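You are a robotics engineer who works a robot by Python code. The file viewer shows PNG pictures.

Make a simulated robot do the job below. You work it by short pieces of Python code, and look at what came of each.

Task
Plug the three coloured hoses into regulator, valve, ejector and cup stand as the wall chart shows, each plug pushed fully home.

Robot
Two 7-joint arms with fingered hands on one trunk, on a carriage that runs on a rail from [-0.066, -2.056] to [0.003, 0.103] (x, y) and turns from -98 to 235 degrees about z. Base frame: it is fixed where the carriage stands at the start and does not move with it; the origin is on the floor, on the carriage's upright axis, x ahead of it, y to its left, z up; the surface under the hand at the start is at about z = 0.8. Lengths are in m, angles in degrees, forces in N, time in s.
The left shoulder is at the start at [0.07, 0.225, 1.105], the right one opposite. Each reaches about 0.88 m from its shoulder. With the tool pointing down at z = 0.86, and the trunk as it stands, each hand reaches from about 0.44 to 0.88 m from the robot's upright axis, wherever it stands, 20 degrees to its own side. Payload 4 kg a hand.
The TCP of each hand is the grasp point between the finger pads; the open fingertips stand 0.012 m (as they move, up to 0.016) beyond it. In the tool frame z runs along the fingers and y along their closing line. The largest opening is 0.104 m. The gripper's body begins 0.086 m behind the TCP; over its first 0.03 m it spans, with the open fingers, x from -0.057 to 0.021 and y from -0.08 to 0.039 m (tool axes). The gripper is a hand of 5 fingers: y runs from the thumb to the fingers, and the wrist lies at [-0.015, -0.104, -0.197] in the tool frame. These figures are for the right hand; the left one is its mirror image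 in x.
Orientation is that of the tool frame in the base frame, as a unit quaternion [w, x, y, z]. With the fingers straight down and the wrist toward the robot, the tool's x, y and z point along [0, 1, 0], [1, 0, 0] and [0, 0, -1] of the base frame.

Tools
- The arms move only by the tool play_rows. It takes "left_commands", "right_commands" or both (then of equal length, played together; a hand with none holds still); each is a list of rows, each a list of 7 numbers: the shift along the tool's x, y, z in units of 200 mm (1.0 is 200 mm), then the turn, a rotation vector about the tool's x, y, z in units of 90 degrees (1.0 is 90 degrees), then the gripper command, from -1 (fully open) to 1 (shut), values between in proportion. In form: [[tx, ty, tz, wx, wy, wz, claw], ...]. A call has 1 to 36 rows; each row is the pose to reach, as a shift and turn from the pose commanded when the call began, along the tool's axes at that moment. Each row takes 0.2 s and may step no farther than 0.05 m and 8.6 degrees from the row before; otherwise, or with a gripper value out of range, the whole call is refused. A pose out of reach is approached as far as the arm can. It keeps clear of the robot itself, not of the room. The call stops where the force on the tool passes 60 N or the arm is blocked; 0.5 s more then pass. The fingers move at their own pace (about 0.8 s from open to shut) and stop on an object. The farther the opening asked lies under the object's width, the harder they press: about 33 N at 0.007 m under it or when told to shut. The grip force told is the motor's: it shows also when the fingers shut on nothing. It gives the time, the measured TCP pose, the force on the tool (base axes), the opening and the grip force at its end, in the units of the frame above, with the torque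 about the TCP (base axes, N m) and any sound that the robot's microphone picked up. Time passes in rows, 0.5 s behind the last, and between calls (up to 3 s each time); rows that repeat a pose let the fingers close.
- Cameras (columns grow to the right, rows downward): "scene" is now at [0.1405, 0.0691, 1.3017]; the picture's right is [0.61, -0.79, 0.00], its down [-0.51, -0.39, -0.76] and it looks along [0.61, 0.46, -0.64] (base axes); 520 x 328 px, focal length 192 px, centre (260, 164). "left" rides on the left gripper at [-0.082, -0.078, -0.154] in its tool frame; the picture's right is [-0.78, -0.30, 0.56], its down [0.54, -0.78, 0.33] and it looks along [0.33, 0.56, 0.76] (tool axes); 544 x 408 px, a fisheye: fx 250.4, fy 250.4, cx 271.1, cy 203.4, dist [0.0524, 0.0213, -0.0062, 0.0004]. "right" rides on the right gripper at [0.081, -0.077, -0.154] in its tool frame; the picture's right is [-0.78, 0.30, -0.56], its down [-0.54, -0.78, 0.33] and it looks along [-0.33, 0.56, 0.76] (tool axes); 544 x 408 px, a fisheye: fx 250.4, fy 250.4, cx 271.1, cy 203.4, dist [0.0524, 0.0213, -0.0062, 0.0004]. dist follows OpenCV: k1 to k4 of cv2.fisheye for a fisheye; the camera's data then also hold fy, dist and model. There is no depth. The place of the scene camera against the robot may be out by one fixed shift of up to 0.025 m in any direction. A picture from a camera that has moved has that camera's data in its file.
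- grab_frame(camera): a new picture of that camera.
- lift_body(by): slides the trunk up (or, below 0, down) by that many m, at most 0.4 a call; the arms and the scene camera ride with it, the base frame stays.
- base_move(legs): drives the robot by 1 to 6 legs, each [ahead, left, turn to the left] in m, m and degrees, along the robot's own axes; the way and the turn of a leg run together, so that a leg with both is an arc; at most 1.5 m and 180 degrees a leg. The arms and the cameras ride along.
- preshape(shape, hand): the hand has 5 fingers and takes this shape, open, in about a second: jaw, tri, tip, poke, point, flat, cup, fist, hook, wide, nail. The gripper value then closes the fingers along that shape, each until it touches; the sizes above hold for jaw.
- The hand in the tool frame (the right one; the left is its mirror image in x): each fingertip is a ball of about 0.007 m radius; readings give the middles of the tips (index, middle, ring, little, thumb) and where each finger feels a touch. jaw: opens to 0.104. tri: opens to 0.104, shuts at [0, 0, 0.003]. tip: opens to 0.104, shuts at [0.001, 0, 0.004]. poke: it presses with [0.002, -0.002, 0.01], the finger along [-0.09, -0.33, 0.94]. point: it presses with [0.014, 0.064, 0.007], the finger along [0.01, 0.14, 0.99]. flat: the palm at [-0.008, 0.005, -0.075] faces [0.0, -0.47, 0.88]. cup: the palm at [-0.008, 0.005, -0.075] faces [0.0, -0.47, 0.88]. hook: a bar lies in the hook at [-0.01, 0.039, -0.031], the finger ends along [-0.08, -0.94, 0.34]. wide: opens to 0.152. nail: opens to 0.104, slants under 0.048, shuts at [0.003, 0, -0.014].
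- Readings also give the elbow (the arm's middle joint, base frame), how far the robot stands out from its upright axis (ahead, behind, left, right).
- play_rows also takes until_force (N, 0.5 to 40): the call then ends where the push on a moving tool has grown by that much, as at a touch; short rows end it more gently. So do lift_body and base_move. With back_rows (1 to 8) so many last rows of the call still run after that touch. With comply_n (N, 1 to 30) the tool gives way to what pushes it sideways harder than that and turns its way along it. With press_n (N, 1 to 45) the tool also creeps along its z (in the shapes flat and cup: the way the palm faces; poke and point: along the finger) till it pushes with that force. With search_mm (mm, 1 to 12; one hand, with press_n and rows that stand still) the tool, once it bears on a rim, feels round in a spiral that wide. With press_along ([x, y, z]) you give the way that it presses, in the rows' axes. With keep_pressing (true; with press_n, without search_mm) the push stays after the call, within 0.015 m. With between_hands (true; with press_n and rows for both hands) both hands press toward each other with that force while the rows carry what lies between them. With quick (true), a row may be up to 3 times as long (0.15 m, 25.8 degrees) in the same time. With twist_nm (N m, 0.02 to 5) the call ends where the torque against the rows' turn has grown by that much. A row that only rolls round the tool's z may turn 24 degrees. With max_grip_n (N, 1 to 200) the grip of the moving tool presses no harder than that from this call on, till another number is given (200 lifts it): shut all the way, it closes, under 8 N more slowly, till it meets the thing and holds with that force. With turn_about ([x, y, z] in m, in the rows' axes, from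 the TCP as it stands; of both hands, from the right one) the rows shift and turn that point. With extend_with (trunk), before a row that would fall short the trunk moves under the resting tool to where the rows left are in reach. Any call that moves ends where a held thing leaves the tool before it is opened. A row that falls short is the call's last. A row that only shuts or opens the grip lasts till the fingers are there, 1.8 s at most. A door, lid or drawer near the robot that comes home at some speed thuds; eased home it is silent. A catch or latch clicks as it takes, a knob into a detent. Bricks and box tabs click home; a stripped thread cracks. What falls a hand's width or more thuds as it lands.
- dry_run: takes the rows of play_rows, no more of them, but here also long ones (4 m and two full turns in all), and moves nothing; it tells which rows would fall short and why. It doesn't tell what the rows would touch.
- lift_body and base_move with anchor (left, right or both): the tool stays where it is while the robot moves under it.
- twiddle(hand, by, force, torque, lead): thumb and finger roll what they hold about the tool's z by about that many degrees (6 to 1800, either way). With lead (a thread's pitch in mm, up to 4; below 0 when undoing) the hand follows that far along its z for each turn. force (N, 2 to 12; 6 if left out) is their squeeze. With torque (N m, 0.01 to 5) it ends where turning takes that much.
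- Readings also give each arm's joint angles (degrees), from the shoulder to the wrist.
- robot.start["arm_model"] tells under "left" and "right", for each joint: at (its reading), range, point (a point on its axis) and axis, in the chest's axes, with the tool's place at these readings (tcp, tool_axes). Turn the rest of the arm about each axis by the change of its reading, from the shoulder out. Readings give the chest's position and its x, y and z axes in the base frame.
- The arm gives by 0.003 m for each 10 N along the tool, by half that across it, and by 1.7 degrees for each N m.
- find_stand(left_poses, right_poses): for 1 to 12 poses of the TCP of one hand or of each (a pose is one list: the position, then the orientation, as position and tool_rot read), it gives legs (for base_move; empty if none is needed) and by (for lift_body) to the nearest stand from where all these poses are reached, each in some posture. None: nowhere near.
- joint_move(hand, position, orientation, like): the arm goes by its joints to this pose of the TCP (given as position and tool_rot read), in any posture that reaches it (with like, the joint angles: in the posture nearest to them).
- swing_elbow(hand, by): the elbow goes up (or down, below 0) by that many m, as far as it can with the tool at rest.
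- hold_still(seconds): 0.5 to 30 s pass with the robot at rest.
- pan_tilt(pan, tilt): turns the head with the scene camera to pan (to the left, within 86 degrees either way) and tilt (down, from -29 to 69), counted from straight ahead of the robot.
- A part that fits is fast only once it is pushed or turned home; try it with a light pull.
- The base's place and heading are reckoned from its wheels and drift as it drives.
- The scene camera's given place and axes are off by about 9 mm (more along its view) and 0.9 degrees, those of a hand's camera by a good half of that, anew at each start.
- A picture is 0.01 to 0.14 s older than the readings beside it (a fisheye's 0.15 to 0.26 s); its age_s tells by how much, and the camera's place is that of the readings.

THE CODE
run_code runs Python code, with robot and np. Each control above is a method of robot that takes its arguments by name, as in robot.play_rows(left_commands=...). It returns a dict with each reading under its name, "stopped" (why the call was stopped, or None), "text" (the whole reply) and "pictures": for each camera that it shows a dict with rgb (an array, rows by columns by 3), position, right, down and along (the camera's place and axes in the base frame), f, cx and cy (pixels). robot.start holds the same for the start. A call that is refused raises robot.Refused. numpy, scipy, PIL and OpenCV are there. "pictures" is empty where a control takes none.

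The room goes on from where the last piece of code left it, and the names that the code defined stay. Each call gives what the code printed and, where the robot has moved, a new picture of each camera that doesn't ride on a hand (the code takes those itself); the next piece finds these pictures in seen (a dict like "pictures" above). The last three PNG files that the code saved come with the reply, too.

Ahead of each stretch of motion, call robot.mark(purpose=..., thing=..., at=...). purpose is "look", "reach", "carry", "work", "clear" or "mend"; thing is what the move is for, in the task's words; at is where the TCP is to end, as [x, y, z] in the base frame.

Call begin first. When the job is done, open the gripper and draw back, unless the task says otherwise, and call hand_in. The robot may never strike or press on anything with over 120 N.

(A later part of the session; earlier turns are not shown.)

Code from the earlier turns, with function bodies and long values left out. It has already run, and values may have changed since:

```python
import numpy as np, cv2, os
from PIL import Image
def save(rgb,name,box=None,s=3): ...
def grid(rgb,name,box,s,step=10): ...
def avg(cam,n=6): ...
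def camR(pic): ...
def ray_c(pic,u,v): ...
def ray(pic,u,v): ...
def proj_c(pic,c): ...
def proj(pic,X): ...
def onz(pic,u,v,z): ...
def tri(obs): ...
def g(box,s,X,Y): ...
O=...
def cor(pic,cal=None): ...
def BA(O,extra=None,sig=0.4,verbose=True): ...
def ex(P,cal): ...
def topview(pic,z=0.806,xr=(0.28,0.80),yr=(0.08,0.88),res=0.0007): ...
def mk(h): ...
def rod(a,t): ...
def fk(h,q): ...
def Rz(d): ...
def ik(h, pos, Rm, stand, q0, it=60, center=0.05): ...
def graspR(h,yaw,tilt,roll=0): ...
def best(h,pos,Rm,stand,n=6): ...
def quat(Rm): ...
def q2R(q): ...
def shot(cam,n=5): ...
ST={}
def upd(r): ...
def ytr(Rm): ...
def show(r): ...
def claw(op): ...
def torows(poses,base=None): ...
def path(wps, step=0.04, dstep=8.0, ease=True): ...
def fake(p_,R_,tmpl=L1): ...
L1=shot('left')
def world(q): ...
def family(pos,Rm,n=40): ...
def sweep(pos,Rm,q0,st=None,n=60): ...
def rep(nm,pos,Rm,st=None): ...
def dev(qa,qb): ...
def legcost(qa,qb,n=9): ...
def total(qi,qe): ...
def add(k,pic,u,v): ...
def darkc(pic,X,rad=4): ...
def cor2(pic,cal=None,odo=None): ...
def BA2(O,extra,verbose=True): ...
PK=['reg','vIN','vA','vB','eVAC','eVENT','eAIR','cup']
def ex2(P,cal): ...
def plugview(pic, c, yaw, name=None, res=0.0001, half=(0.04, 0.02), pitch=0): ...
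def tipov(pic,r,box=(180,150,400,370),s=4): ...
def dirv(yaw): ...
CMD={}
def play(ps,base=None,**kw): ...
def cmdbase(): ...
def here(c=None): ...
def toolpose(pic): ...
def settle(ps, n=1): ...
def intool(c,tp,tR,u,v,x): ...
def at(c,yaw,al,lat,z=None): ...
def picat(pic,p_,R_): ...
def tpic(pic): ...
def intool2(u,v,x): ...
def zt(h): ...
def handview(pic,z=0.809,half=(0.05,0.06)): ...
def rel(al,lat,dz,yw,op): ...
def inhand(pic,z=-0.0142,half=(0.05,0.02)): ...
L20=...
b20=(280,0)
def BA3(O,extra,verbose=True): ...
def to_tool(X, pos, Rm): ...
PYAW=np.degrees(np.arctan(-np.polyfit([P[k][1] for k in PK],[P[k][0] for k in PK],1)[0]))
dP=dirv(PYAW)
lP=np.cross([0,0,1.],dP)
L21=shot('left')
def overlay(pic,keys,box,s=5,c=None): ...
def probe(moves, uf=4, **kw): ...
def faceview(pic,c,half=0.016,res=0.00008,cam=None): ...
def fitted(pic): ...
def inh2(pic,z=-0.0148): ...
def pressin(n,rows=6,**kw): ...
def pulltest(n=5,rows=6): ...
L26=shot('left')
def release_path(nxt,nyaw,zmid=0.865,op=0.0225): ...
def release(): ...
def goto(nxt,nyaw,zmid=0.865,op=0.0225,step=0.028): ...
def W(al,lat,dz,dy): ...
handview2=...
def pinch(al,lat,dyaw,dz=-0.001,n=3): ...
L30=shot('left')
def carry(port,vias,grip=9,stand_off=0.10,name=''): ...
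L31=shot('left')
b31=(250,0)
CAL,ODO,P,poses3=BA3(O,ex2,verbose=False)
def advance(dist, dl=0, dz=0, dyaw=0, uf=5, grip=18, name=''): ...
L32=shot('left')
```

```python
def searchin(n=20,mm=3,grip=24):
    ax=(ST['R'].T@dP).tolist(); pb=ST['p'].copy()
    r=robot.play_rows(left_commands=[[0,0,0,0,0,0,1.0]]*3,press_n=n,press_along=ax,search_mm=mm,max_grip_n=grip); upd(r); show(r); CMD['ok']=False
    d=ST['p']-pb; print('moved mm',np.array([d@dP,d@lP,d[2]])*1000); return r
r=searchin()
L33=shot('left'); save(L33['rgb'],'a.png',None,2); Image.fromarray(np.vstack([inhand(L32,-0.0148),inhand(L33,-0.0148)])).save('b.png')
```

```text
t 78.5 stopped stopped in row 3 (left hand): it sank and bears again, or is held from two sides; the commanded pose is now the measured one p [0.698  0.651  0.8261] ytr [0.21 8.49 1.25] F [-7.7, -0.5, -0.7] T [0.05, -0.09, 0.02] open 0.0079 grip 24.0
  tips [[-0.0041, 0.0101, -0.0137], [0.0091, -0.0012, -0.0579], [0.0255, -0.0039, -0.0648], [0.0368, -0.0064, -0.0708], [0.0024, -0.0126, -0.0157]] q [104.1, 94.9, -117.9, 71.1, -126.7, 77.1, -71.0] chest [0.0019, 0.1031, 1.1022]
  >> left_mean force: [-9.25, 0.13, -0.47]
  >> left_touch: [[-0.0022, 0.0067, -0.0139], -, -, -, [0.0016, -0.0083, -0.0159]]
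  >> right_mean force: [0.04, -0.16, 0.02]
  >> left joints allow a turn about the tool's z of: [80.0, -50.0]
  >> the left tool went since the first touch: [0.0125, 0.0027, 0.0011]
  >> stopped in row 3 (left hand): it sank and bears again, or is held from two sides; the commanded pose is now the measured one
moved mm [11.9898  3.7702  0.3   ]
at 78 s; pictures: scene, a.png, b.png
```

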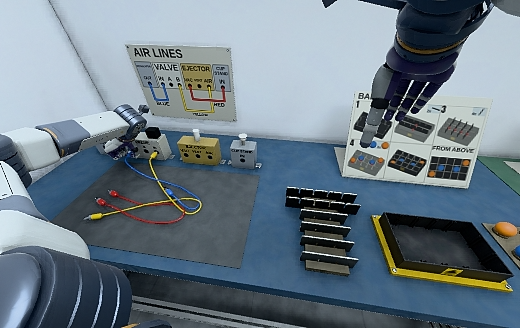

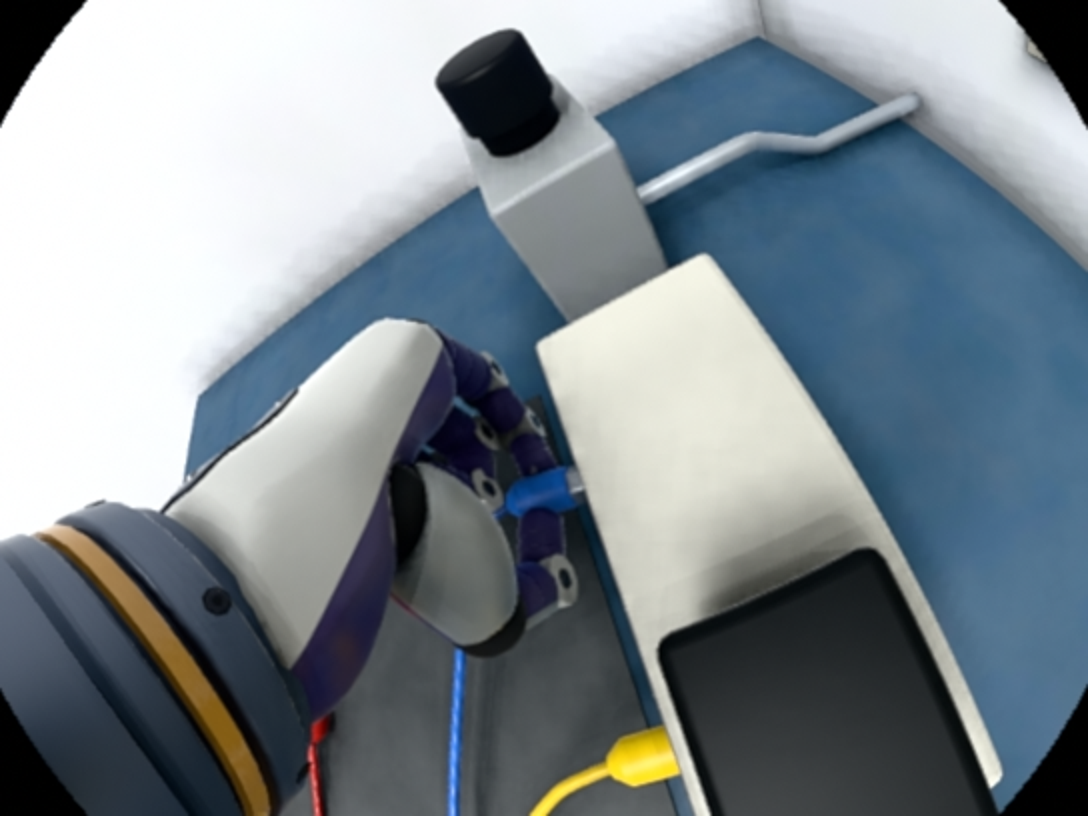

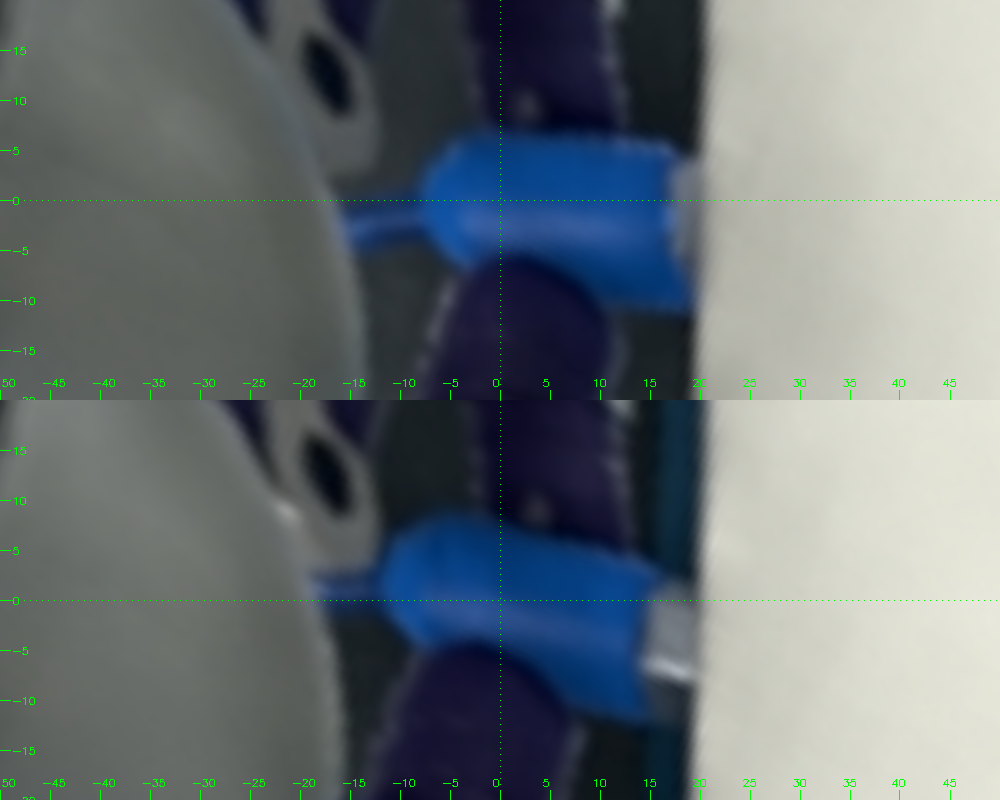

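```python
PROF=[(-0.0145,0.003),(-0.009,0.0077),(0.0115,0.0077),(0.0185,0.0068),(0.0186,0.0033),(0.035,0.0033)]
def drawplug(im,cam,c,d,box,s,col=(0,255,0)):
    d=np.array(d)/np.linalg.norm(d); e1=np.cross(d,[0,0,1.]); e1/=np.linalg.norm(e1); e2=np.cross(d,e1); t=np.linspace(0,2*np.pi,40)
    for a,rr in PROF:
        X=c+a*d+rr*(np.outer(np.cos(t),e1)+np.outer(np.sin(t),e2)); uv=(proj(cam,X)-box[:2]+.5)*s
        cv2.polylines(im,[uv.astype(np.int32)],True,col,1)
box=np.array((225,185,335,295)); ims=[]
for pic in (L31,L32,L33):
    cam=cor2(pic); im=overlay(pic,['vIN','v_tl','mat_fl'],tuple(box),6)
    tp,tR=toolpose(pic); print(tp,ytr(tR),'port in tool',to_tool(P['vIN'],cam['position'],camR(cam)))
    ims.append(im)
cam=cor2(L33); ct=tpic(L33)
def from_tool(t,cam): return cam['position']+camR(cam)@(camR(ct).T@(np.array(t)-ct['position']))
for z in (-0.011,):
    # pinch point on the seen axis
    Rm=graspR('left',0,0,0); o,d=ray(ct,*proj(ct,np.array([-0.0015,-0.001,-0.0148]))); pin=o+d*(z-o[2])/d[2]; pw=from_tool(pin,cam)
    dd=P['vIN']-pw; print('pinch',pw,'dist',np.linalg.norm(dd),'yaw',np.degrees(np.arctan2(dd[1],dd[0])),'pitch',np.degrees(np.arcsin(dd[2]/np.linalg.norm(dd))))
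    drawplug(ims[2],cam,pw,dd,box,6)
Image.fromarray(np.hstack(ims[1:])).save('a.png')
```

```text
[0.6253 0.6501 0.8262] [ 0.2785  0.3217 -0.4488] port in tool [-0.1008 -0.0038 -0.011 ]
[0.6836 0.6487 0.8254] [ 0.2873  0.3056 -0.4301] port in tool [-0.0425 -0.0021 -0.0121]
[0.6965 0.6525 0.8261] [0.2906 8.505  1.1355] port in tool [-0.0311 -0.0055 -0.0073]
pinch [0.6938 0.6517 0.8383] dist 0.03254917413785372 yaw -11.202305567364013 pitch 1.584962298501822
at 78 s; pictures: a.png
```

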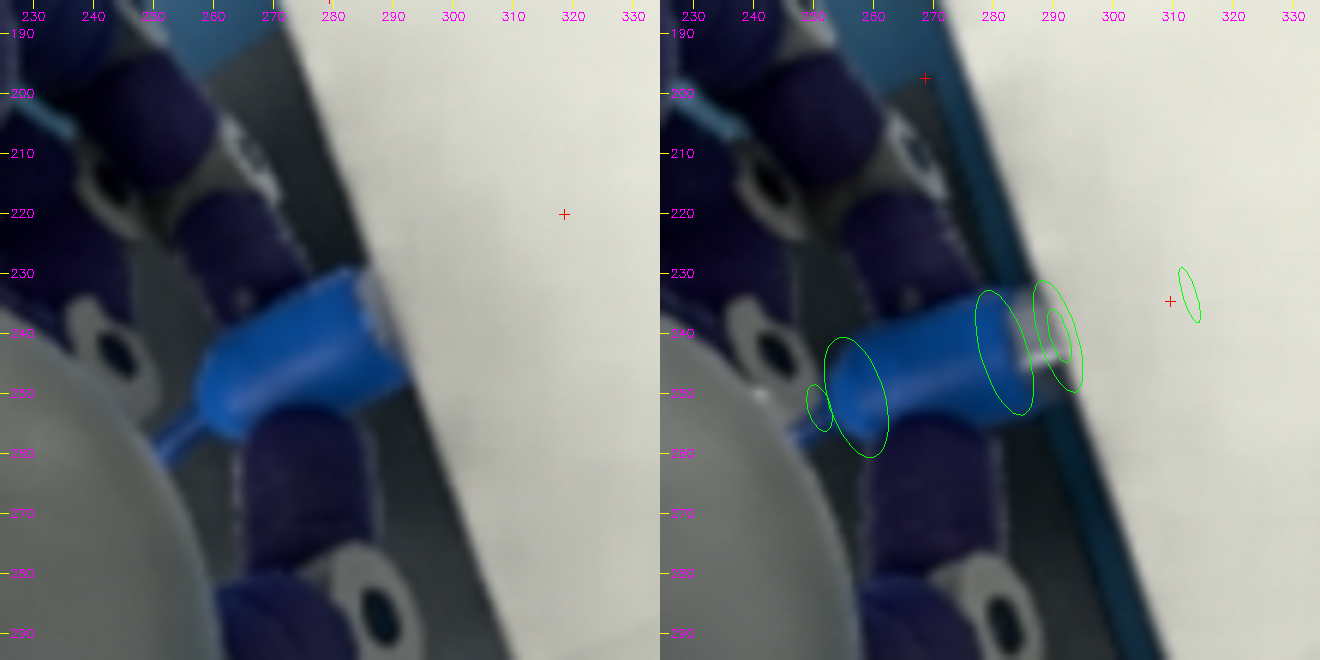

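```python
def nudge(moves,**kw):
    R0_=ST['R']; ps=[((m[0]*dP+m[1]*lP+np.array([0,0,m[2]]))/1000,Rz(m[3] if len(m)>3 else 0)@R0_,1.0) for m in moves]
    pb=ST['p'].copy(); r=robot.play_rows(left_commands=torows(ps,(np.zeros(3),R0_)),**kw); upd(r); show(r); CMD['ok']=False
    d=ST['p']-pb; print('moved mm',np.array([d@dP,d@lP,d[2]])*1000); return r
robot.mark(purpose='mend',thing='blue hose plug in valve IN',at=(ST['p']-0.005*lP).tolist())
r=nudge([(-1,-1.8,0),(-1.8,-3.8,0),(-2,-5,0),(-2,-5,0),(-2,-5,0)])
L34=shot('left'); Image.fromarray(np.vstack([inhand(L31,-0.0148),inhand(L33,-0.0148),inhand(L34,-0.0148)])).save('b.png')
def portview(pic,k,box=(225,185,335,295)):
    cam=cor2(pic); print(k,'in tool',to_tool(P[k],cam['position'],camR(cam))); im=overlay(pic,[k],box,6)
    uv=(proj(cam,P[k]-np.outer([0,0.045],dP))-box[:2]+.5)*6; cv2.line(im,tuple(uv[0].astype(int)),tuple(uv[1].astype(int)),(255,0,0),1); return im
Image.fromarray(portview(L34,'vIN')).save('a.png')
```

```text
t 79.7 stopped None p [0.6971 0.6456 0.8265] ytr [0.21 8.38 1.25] F [-2.2, 3.0, -0.3] T [-0.08, -0.03, 0.09] open 0.0077 grip 24.6
  tips [[-0.0039, 0.0113, -0.0126], [0.0091, -0.0012, -0.0579], [0.0255, -0.0039, -0.0648], [0.0368, -0.0064, -0.0708], [-0.0001, -0.0122, -0.016]] q [104.0, 94.9, -117.6, 72.0, -126.8, 77.8, -70.5] chest [0.0039, 0.1027, 1.1016]
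  >> left_mean force: [-2.69, 1.82, -0.29]
  >> left_touch: [[-0.0038, 0.0071, -0.0142], -, -, -, [-0.0001, -0.0068, -0.016]]
  >> right_mean force: [0.0, -0.26, -0.42]
  >> left joints allow a turn about the tool's z of: [80.0, -60.0]
moved mm [-0.7336 -5.4251  0.4   ]
vIN in tool [-0.0312 -0.0001 -0.0093]
at 80 s; pictures: scene, b.png, a.png
```

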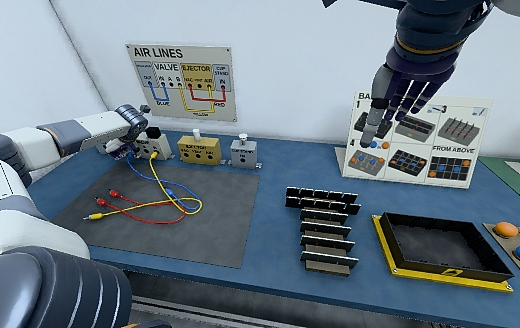

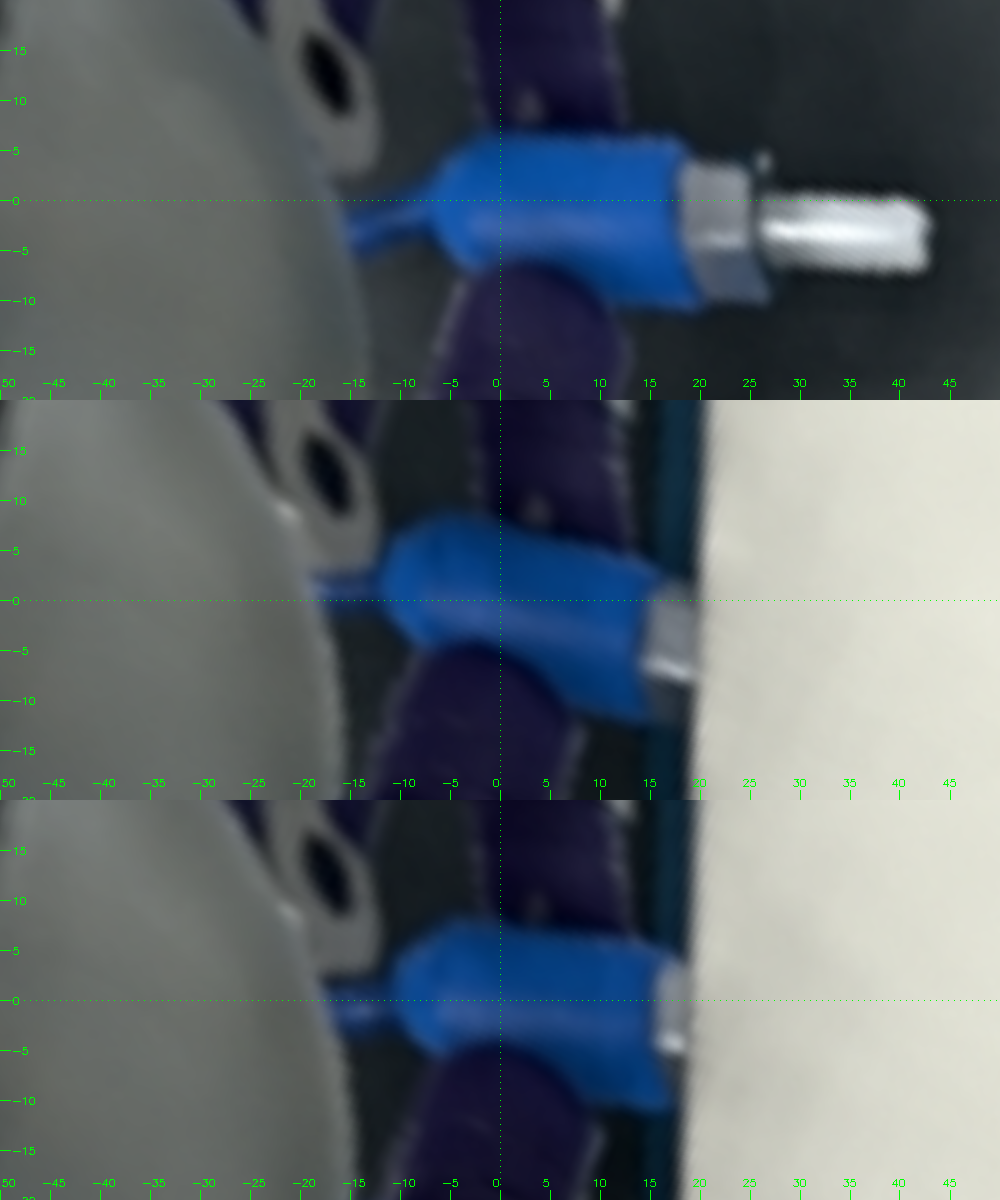

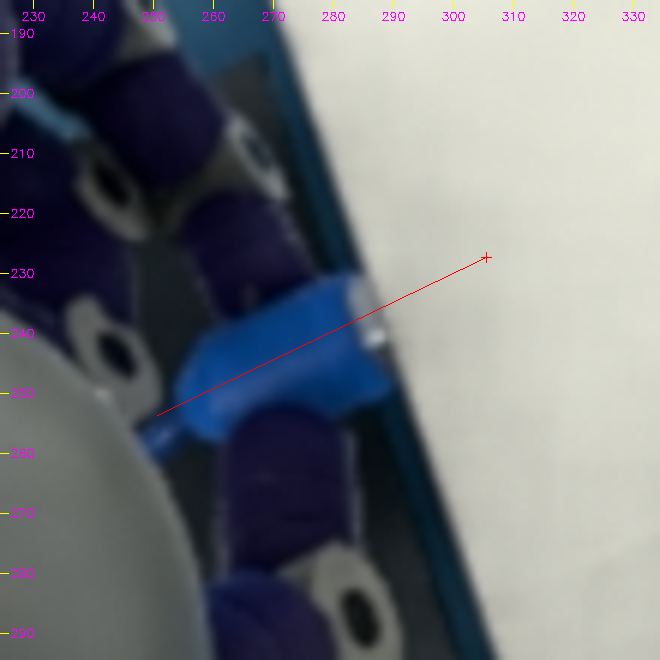

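```python
robot.mark(purpose='work',thing='blue hose plug into valve IN',at=(ST['p']+0.012*dP).tolist())
r=nudge([(0,0.3,0,1.5),(0.5,0.6,0,3),(2,0.6,0,3),(4,0.6,0,3),(6,0.6,0,3),(8,0.6,0,3),(10,0.6,0,3),(12,0.6,0,3),(14,0.6,0,3),(15.5,0.6,0,3),(17,0.6,0,3)],until_force=12,max_grip_n=28)
L35=shot('left'); Image.fromarray(np.vstack([inhand(L34,-0.0148),inhand(L35,-0.0148)])).save('b.png'); Image.fromarray(portview(L35,'vIN')).save('a.png')
```

```text
t 81.8 stopped stopped in row 8 (left hand): the force on the tool changed by as much as was asked; the commanded pose now lies on the row's line, as far along as the tool got p [0.7015 0.6471 0.826 ] ytr [3.65 8.3  1.23] F [-5.7, 0.5, 0.5] T [-0.01, -0.09, 0.07] open 0.0077 grip 27.9
  tips [[-0.003, 0.0107, -0.014], [0.0091, -0.0012, -0.0579], [0.0255, -0.0039, -0.0648], [0.0368, -0.0064, -0.0708], [0.0016, -0.0112, -0.0174]] q [102.9, 92.6, -117.9, 69.1, -124.9, 78.8, -67.9] chest [0.0025, 0.1031, 1.1019]
  >> left_touch: [[-0.0035, 0.0079, -0.0143], -, -, -, [0.0021, -0.007, -0.0158]]
  >> left joints allow a turn about the tool's z of: [80.0, -50.0]
  >> stopped in row 8 (left hand): the force on the tool changed by as much as was asked; the commanded pose now lies on the row's line, as far along as the tool got
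moved mm [ 4.3518  1.6345 -0.5   ]
vIN in tool [-0.027  -0.0031 -0.0101]
at 82 s; pictures: scene, b.png, a.png
```

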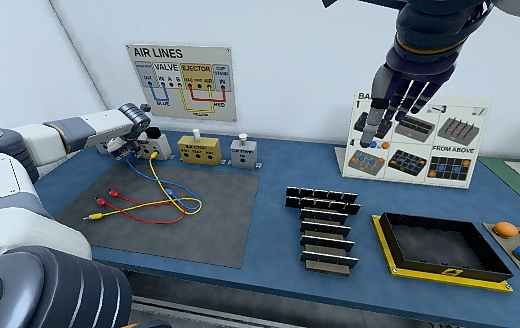

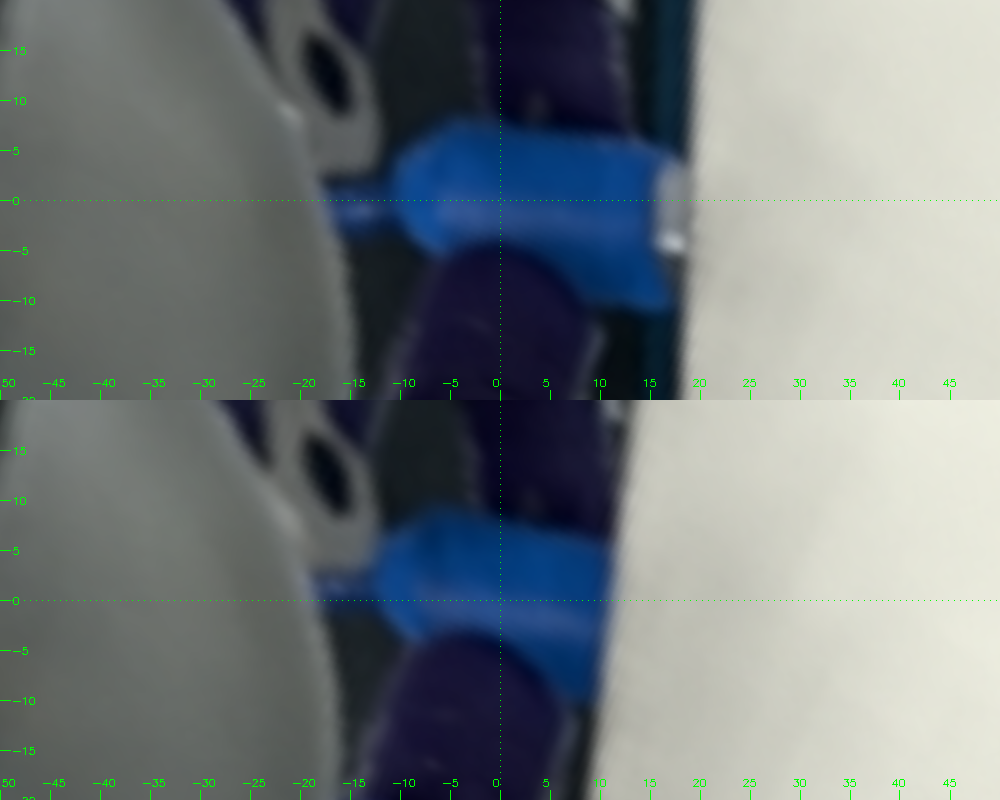

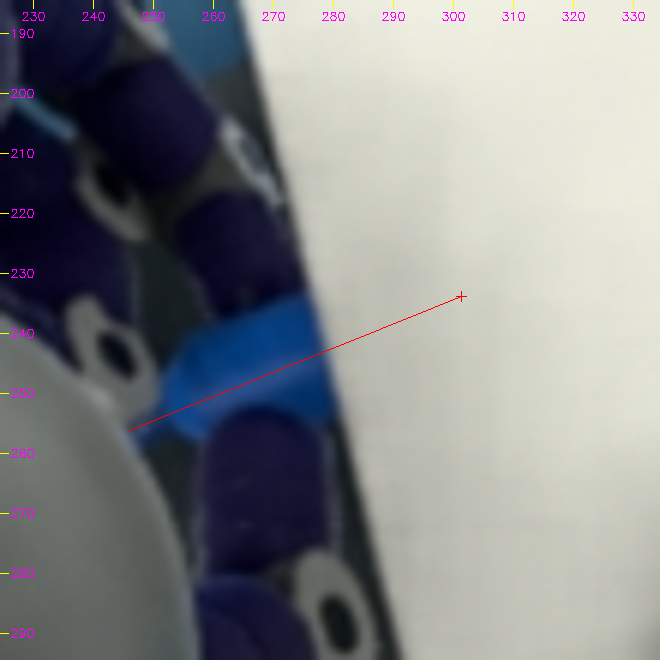

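```python
r=pressin(20,6)
L36=shot('left'); Image.fromarray(np.vstack([inhand(L35,-0.0148),inhand(L36,-0.0148)])).save('b.png'); Image.fromarray(portview(L36,'vIN')).save('a.png')
```

```text
t 83.2 stopped None p [0.7014 0.6476 0.8253] ytr [3.88 8.19 1.22] F [-23.0, -2.8, -0.4] T [0.03, -0.28, 0.08] open 0.0078 grip 27.9
  tips [[-0.0039, 0.011, -0.014], [0.0091, -0.0012, -0.0579], [0.0255, -0.0039, -0.0648], [0.0368, -0.0064, -0.0708], [0.0025, -0.0111, -0.0168]] q [102.4, 91.7, -118.2, 68.0, -124.3, 78.4, -67.9] chest [0.0007, 0.1027, 1.1012]
  >> left_mean force: [-15.38, -1.47, -0.74]
  >> left_touch: [[-0.0031, 0.0065, -0.0145], -, -, -, [0.0022, -0.0065, -0.016]]
  >> right_mean force: [-0.04, 0.12, -0.21]
  >> left joints allow a turn about the tool's z of: [80.0, -50.0]
moved mm [-0.1153  0.4967 -0.7   ]
vIN in tool [-0.0259 -0.0032 -0.0093]
at 83 s; pictures: scene, b.png, a.png
```

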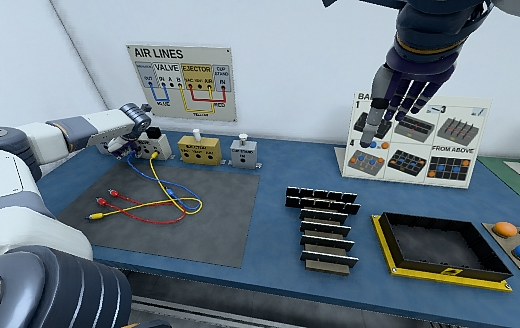

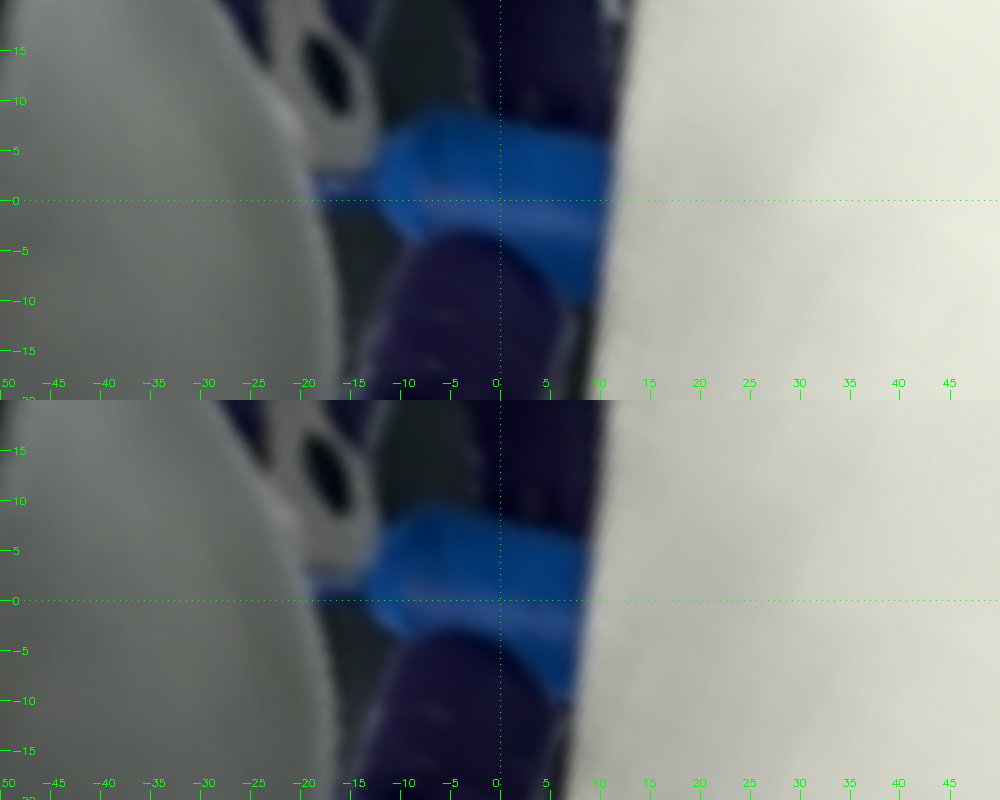

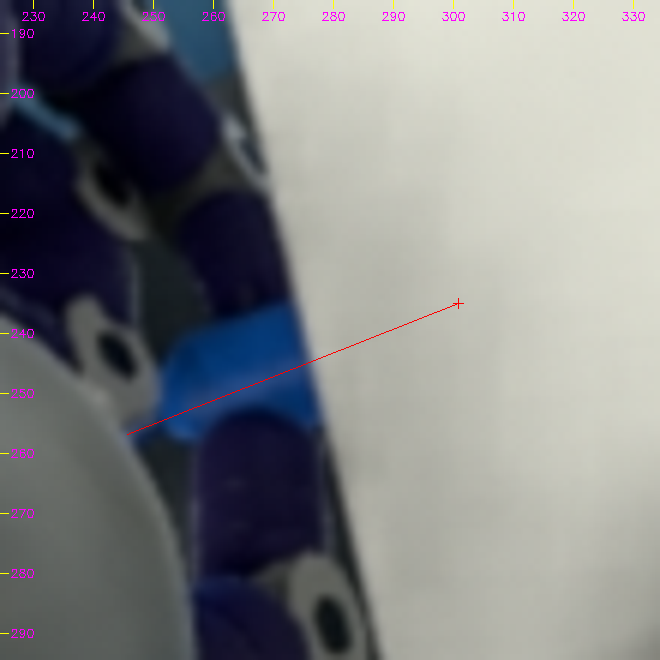

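```python
def moment(r,k):
    cam=cor2(shot('left',1)); t=to_tool(P[k],cam['position'],camR(cam)); rr=ST['R']@t; F=np.array(r['left_force']); M=np.array(r['left_wrist_torque'])-np.cross(rr,F)
    print('port in tool',t,'moment at the mouth',M.round(3))
ax=(ST['R'].T@dP).tolist()
r=nudge([(0,-0.7,0.1),(0,-1.4,0.2),(0,-2.1,0.3),(0,-2.7,0.4),(0,-3,0.5),(0,-3,0.5),(0,-3,0.5)],press_n=18,press_along=ax); moment(r,'vIN')
L37=shot('left'); Image.fromarray(np.vstack([inhand(L36,-0.0148),inhand(L37,-0.0148)])).save('b.png'); Image.fromarray(portview(L37,'vIN')).save('a.png')
```

```text
t 84.9 stopped None p [0.7031 0.6466 0.8257] ytr [3.77 8.31 1.34] F [-15.8, 0.3, -0.3] T [0.0, -0.2, 0.1] open 0.0076 grip 27.5
  tips [[-0.0039, 0.011, -0.014], [0.0091, -0.0012, -0.0579], [0.0255, -0.0039, -0.0648], [0.0368, -0.0064, -0.0708], [0.0021, -0.0105, -0.0171]] q [102.3, 91.5, -117.9, 68.0, -124.3, 78.5, -67.8] chest [0.0011, 0.103, 1.1012]
  >> left_mean force: [-15.68, 1.28, -0.36]
  >> left_touch: [[-0.0031, 0.0071, -0.0141], -, -, -, [0.0018, -0.0068, -0.0171]]
  >> right_mean force: [-0.03, -0.23, -0.08]
  >> left joints allow a turn about the tool's z of: [80.0, -50.0]
moved mm [ 1.7299 -0.9473  0.4   ]
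port in tool [-0.0246 -0.0011 -0.0091] moment at the mouth [ 0.004 -0.009  0.092]
vIN in tool [-0.0246 -0.0011 -0.0091]
at 85 s; pictures: scene, b.png, a.png
```

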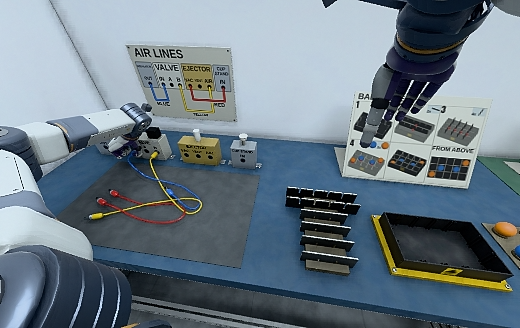

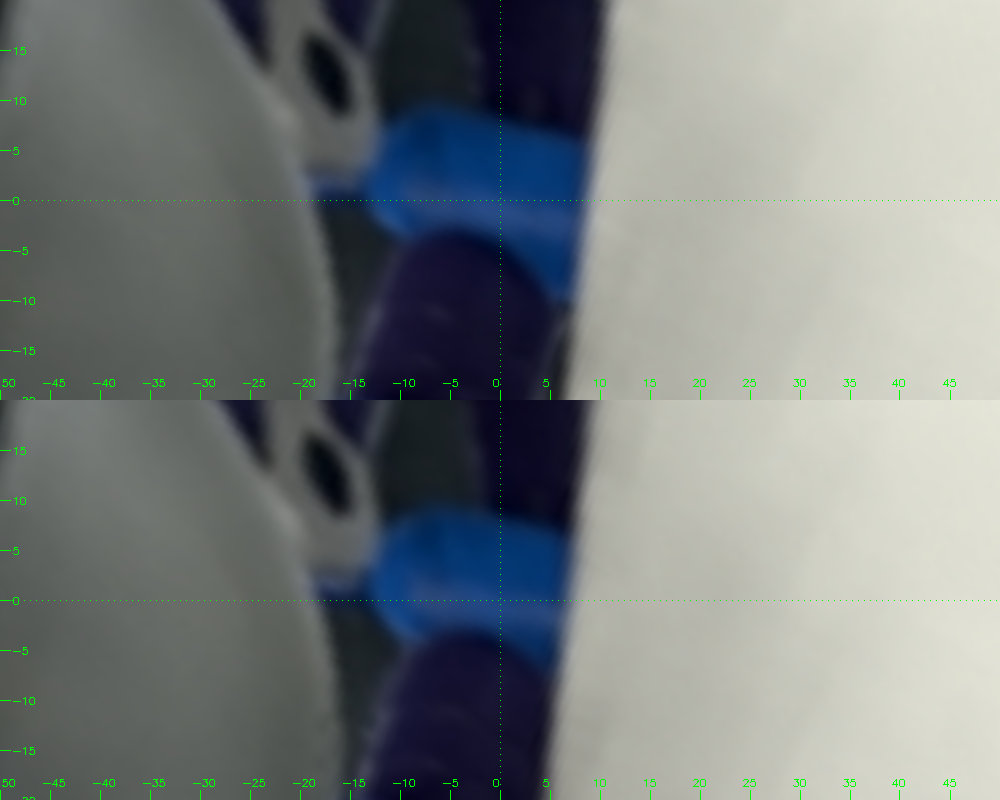

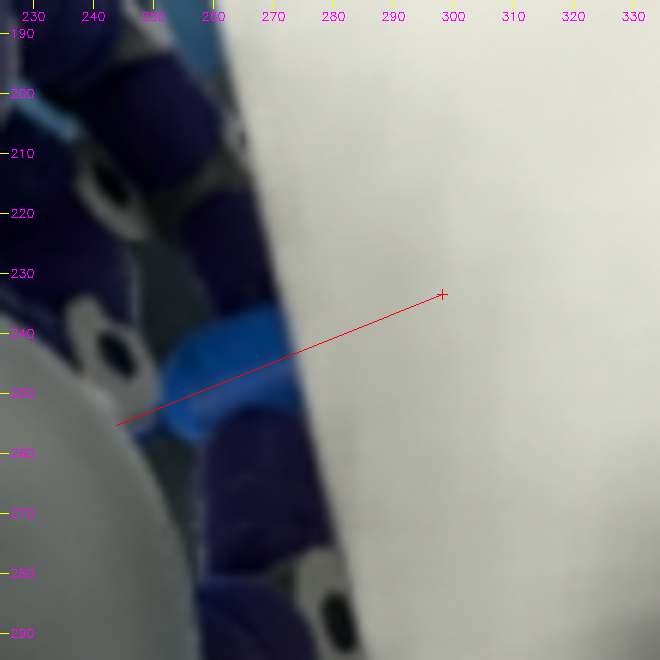

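```python
r=nudge([(0,-0.7,0.1),(0,-1.4,0.2),(0,-2.1,0.3),(0,-2.7,0.4),(0,-3,0.5),(0,-3,0.5),(0,-3,0.5)],press_n=21,press_along=ax); moment(r,'vIN')
L38=shot('left'); Image.fromarray(np.vstack([inhand(L37,-0.0148),inhand(L38,-0.0148)])).save('b.png'); Image.fromarray(portview(L38,'vIN')).save('a.png')
```

```text
t 86.4 stopped None p [0.7087 0.6455 0.8268] ytr [4.12 8.2  1.43] F [-19.9, 2.9, -1.5] T [-0.07, -0.31, 0.12] open 0.0076 grip 28.3
  tips [[-0.0039, 0.011, -0.014], [0.0091, -0.0012, -0.0579], [0.0255, -0.0039, -0.0648], [0.0368, -0.0064, -0.0708], [0.0021, -0.0105, -0.0171]] q [101.8, 90.3, -118.0, 66.7, -123.6, 78.4, -67.8] chest [0.001, 0.1033, 1.1022]
  >> left_mean force: [-19.55, 2.24, -1.74]
  >> left_touch: [[-0.0028, 0.0061, -0.0142], -, -, -, [0.0016, -0.0068, -0.0155]]
  >> right_mean force: [-0.05, -0.11, -0.06]
  >> left joints allow a turn about the tool's z of: [80.0, -50.0]
  >> heard: snap
moved mm [ 5.6312 -0.9274  1.1   ]
port in tool [-0.0214 -0.0004 -0.0096] moment at the mouth [-0.033 -0.091  0.047]
vIN in tool [-0.0214 -0.0004 -0.0096]
at 86 s; pictures: scene, b.png, a.png
```

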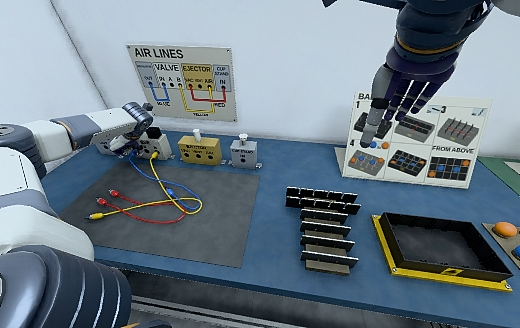

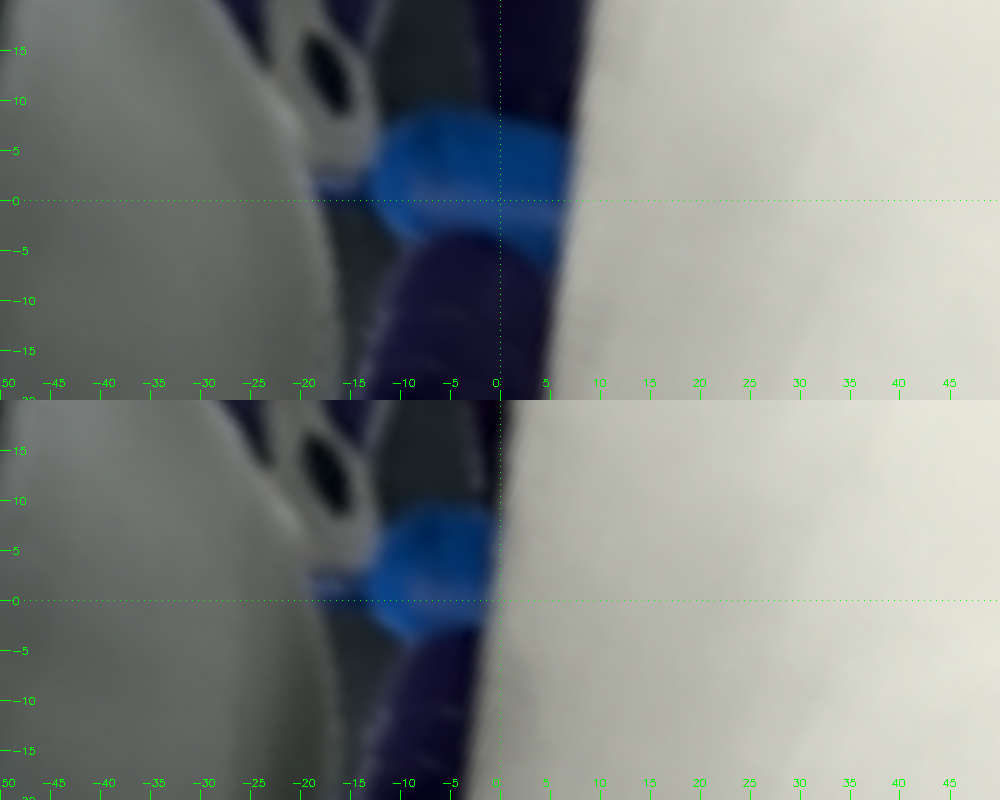

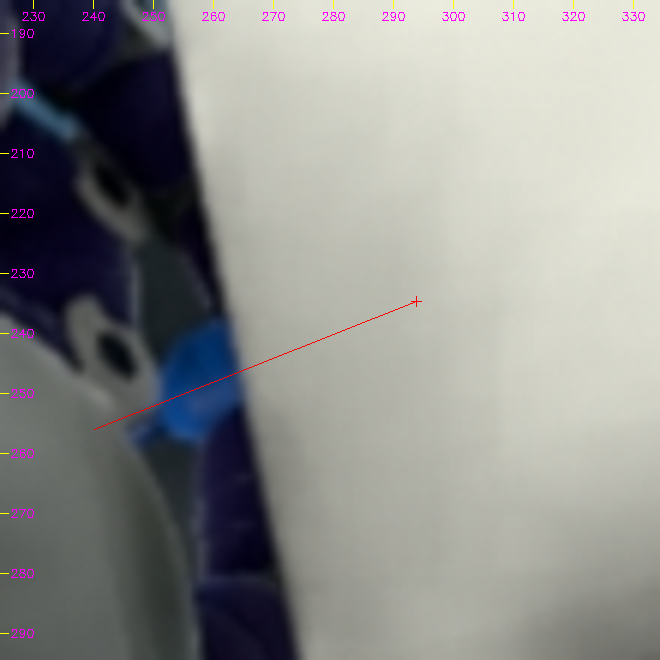

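```python
robot.mark(purpose='work',thing='blue hose plug in valve IN, light pull',at=(ST['p']-0.003*dP).tolist())
r=pulltest(4,6); moment(r,'vIN')
L39=shot('left'); Image.fromarray(np.vstack([inhand(L38,-0.0148),inhand(L39,-0.0148)])).save('c.png')
S39=shot('scene',8); Image.fromarray(topview(cor2(S39),z=0.807)).save('a.png'); grid(S39['rgb'],'b.png',(70,130,260,250),6)
```

```text
t 87.8 stopped None p [0.7045 0.6414 0.8268] ytr [3.17 8.29 0.92] F [6.5, 5.6, -0.8] T [-0.06, 0.11, 0.02] open 0.0078 grip 27.9
  tips [[-0.0033, 0.0126, -0.0127], [0.0091, -0.0012, -0.0579], [0.0255, -0.0039, -0.0648], [0.0368, -0.0064, -0.0708], [-0.0016, -0.0112, -0.0169]] q [102.1, 92.4, -116.7, 69.8, -125.0, 79.3, -67.8] chest [0.0036, 0.1037, 1.1011]
  >> left_mean force: [-0.18, 6.04, -0.49]
  >> left_touch: [[-0.0036, 0.0079, -0.0144], -, -, -, [-0.0024, -0.0067, -0.0159]]
  >> right_mean force: [0.16, 0.03, -0.18]
  >> left joints allow a turn about the tool's z of: [80.0, -50.0]
moved mm [-4.072  -4.2271  0.    ]
port in tool [-0.0236  0.0034 -0.0094] moment at the mouth [ 0.015  0.009 -0.073]
at 88 s; pictures: scene, c.png, a.png, b.png
```

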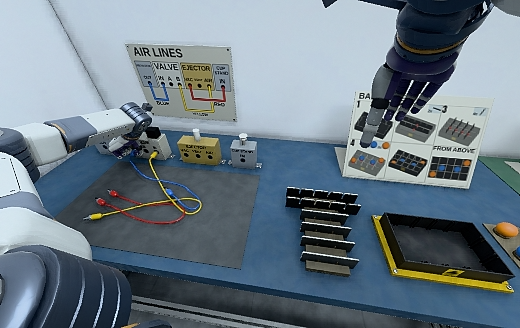

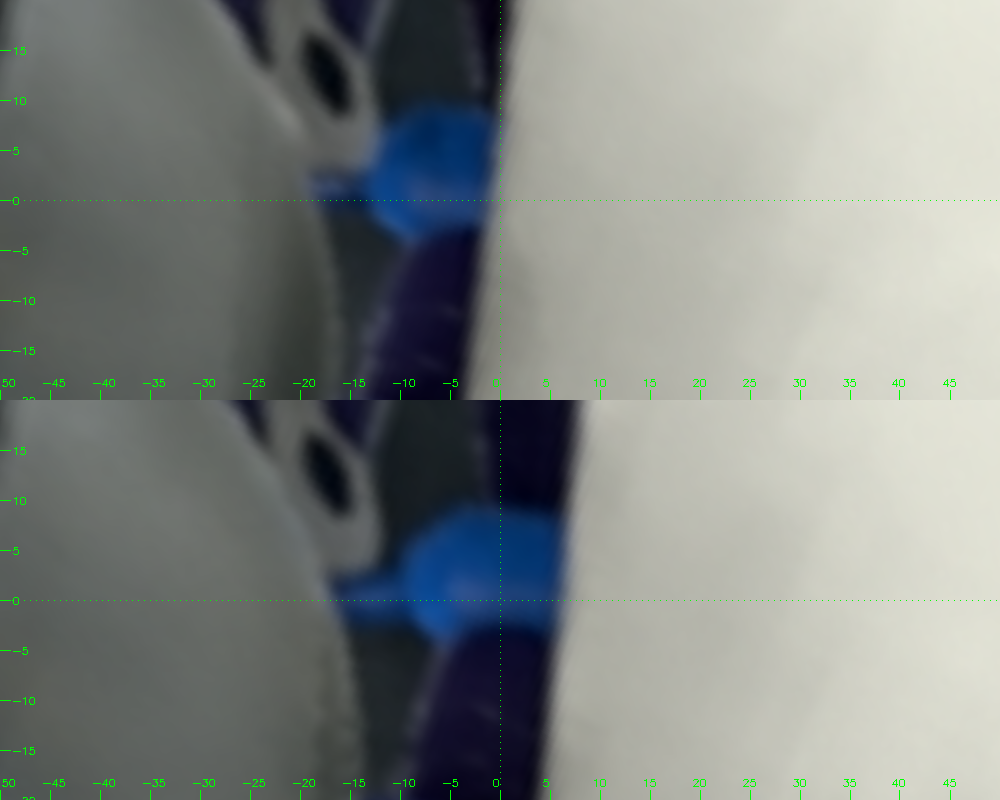

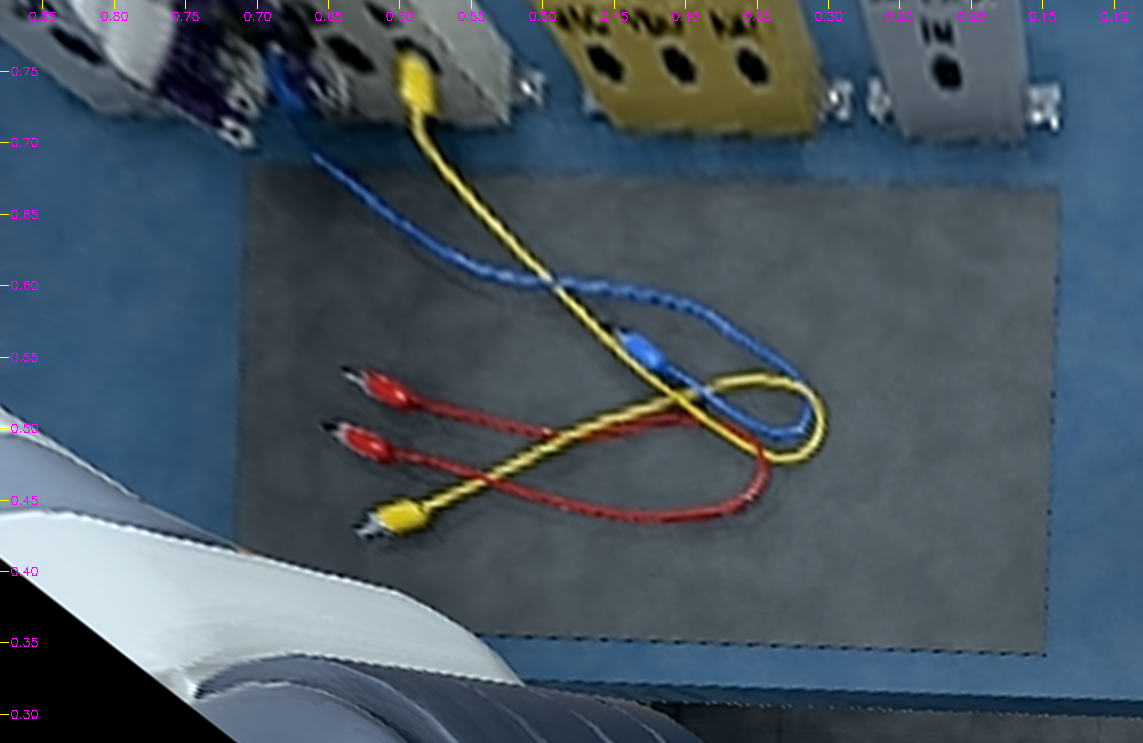

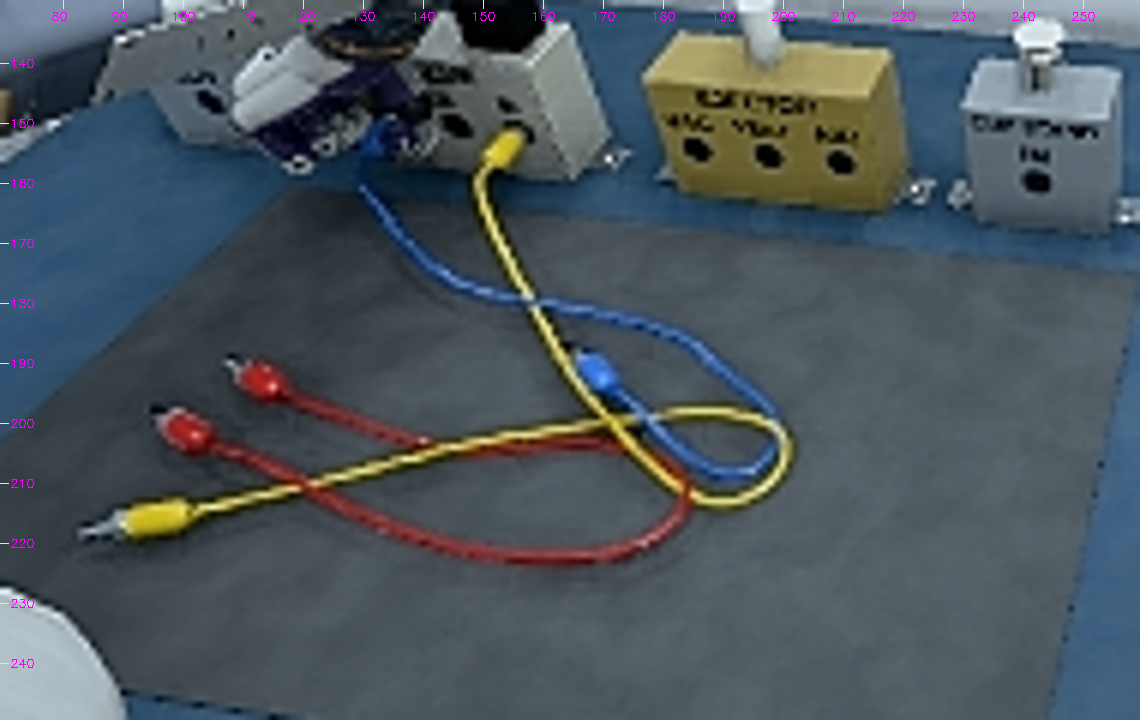

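```python
def release(dl=0.0):
    p0=ST['p'].copy(); a=ytr(ST['R']); R0_=ST['R']; co=claw(0.038); Rn=graspR('left',a[0],a[1]/2,0); s_=dl*lP
    ps=[(p0+0.001*dP+s_,R0_,co),(p0+0.001*dP+s_,R0_,co),(p0-0.003*dP+[0,0,0.008]+s_,R0_,co),(p0-0.016*dP+[0,0,0.024]+s_,Rn,co),(p0-0.038*dP+[0,0,0.034]+s_,graspR('left',a[0],0,0),co)]
    CMD['ok']=False; return ps
print(onz(cor2(S39),*g((70,130),6,596,371),0.8095))
ps=release(0.003); robot.mark(purpose='clear',thing='blue hose plug in valve IN',at=ps[-1][0].tolist())
r=play(ps); L40=shot('left'); save(L40['rgb'],'c.png',None,2)
B2c=onz(cor2(S39),*g((70,130),6,596,371),0.8095)+np.array([0.002,0.002,0]); yaw=52.0
hv=at(B2c,yaw,-0.006,-0.002,0.836)
ps=goto(hv,yaw,0.865); d=robot.dry_run(left_commands=torows(ps,cmdbase()))['text']; print(len(ps),d)
if d.startswith('every row'):
    robot.mark(purpose='reach',thing='blue hose plug',at=at(B2c,yaw,-0.006,-0.01,0.795).tolist())
    r=play(ps,cmdbase()); L41=shot('left'); print(toolpose(L41)[0],'cmd',hv)
    save(L41['rgb'],'a.png',None,2); Image.fromarray(handview2(L41)).save('b.png')
```

```text
[0.5529 0.429  0.8095]
t 89.4 stopped None p [0.6633 0.6436 0.8628] ytr [2.98 0.12 0.23] F [-0.2, -0.2, -0.3] T [0.0, -0.02, 0.03] open 0.0377 grip 0.0
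  tips [[-0.0016, 0.0257, -0.014], [0.009, -0.0038, -0.0469], [0.0247, -0.0059, -0.0559], [0.0378, -0.0069, -0.0625], [-0.0016, -0.0278, -0.0147]] q [104.2, 96.4, -109.5, 73.6, -126.4, 92.0, -77.9] chest [0.0033, 0.102, 1.1018]
  >> left joints allow a turn about the tool's z of: [80.0, -60.0]
12 every row is in reach
left fingertips at the last pose, as now bent (base frame): [[0.53, 0.441, 0.85], [0.547, 0.415, 0.883], [0.539, 0.401, 0.891], [0.533, 0.391, 0.898], [0.572, 0.409, 0.85]]
t 93.7 stopped None p [0.5491 0.4259 0.8373] ytr [51.34 -0.05  0.15] F [1.1, 0.8, 0.1] T [0.0, -0.02, 0.01] open 0.0216 grip 0.1
  tips [[-0.0016, 0.0181, -0.0139], [0.009, -0.0038, -0.0469], [0.0252, -0.0068, -0.0548], [0.0357, -0.0084, -0.0618], [-0.0019, -0.0189, -0.0161]] q [62.3, 88.8, -73.3, 99.4, -90.6, 116.3, 2.8] chest [0.0031, 0.1019, 1.1023]
  >> left joints allow a turn about the tool's z of: [0.0, 0.0]
[0.548  0.4271 0.8372] cmd [0.5528 0.4251 0.836 ]
at 94 s; pictures: scene, c.png, a.png, b.png
```

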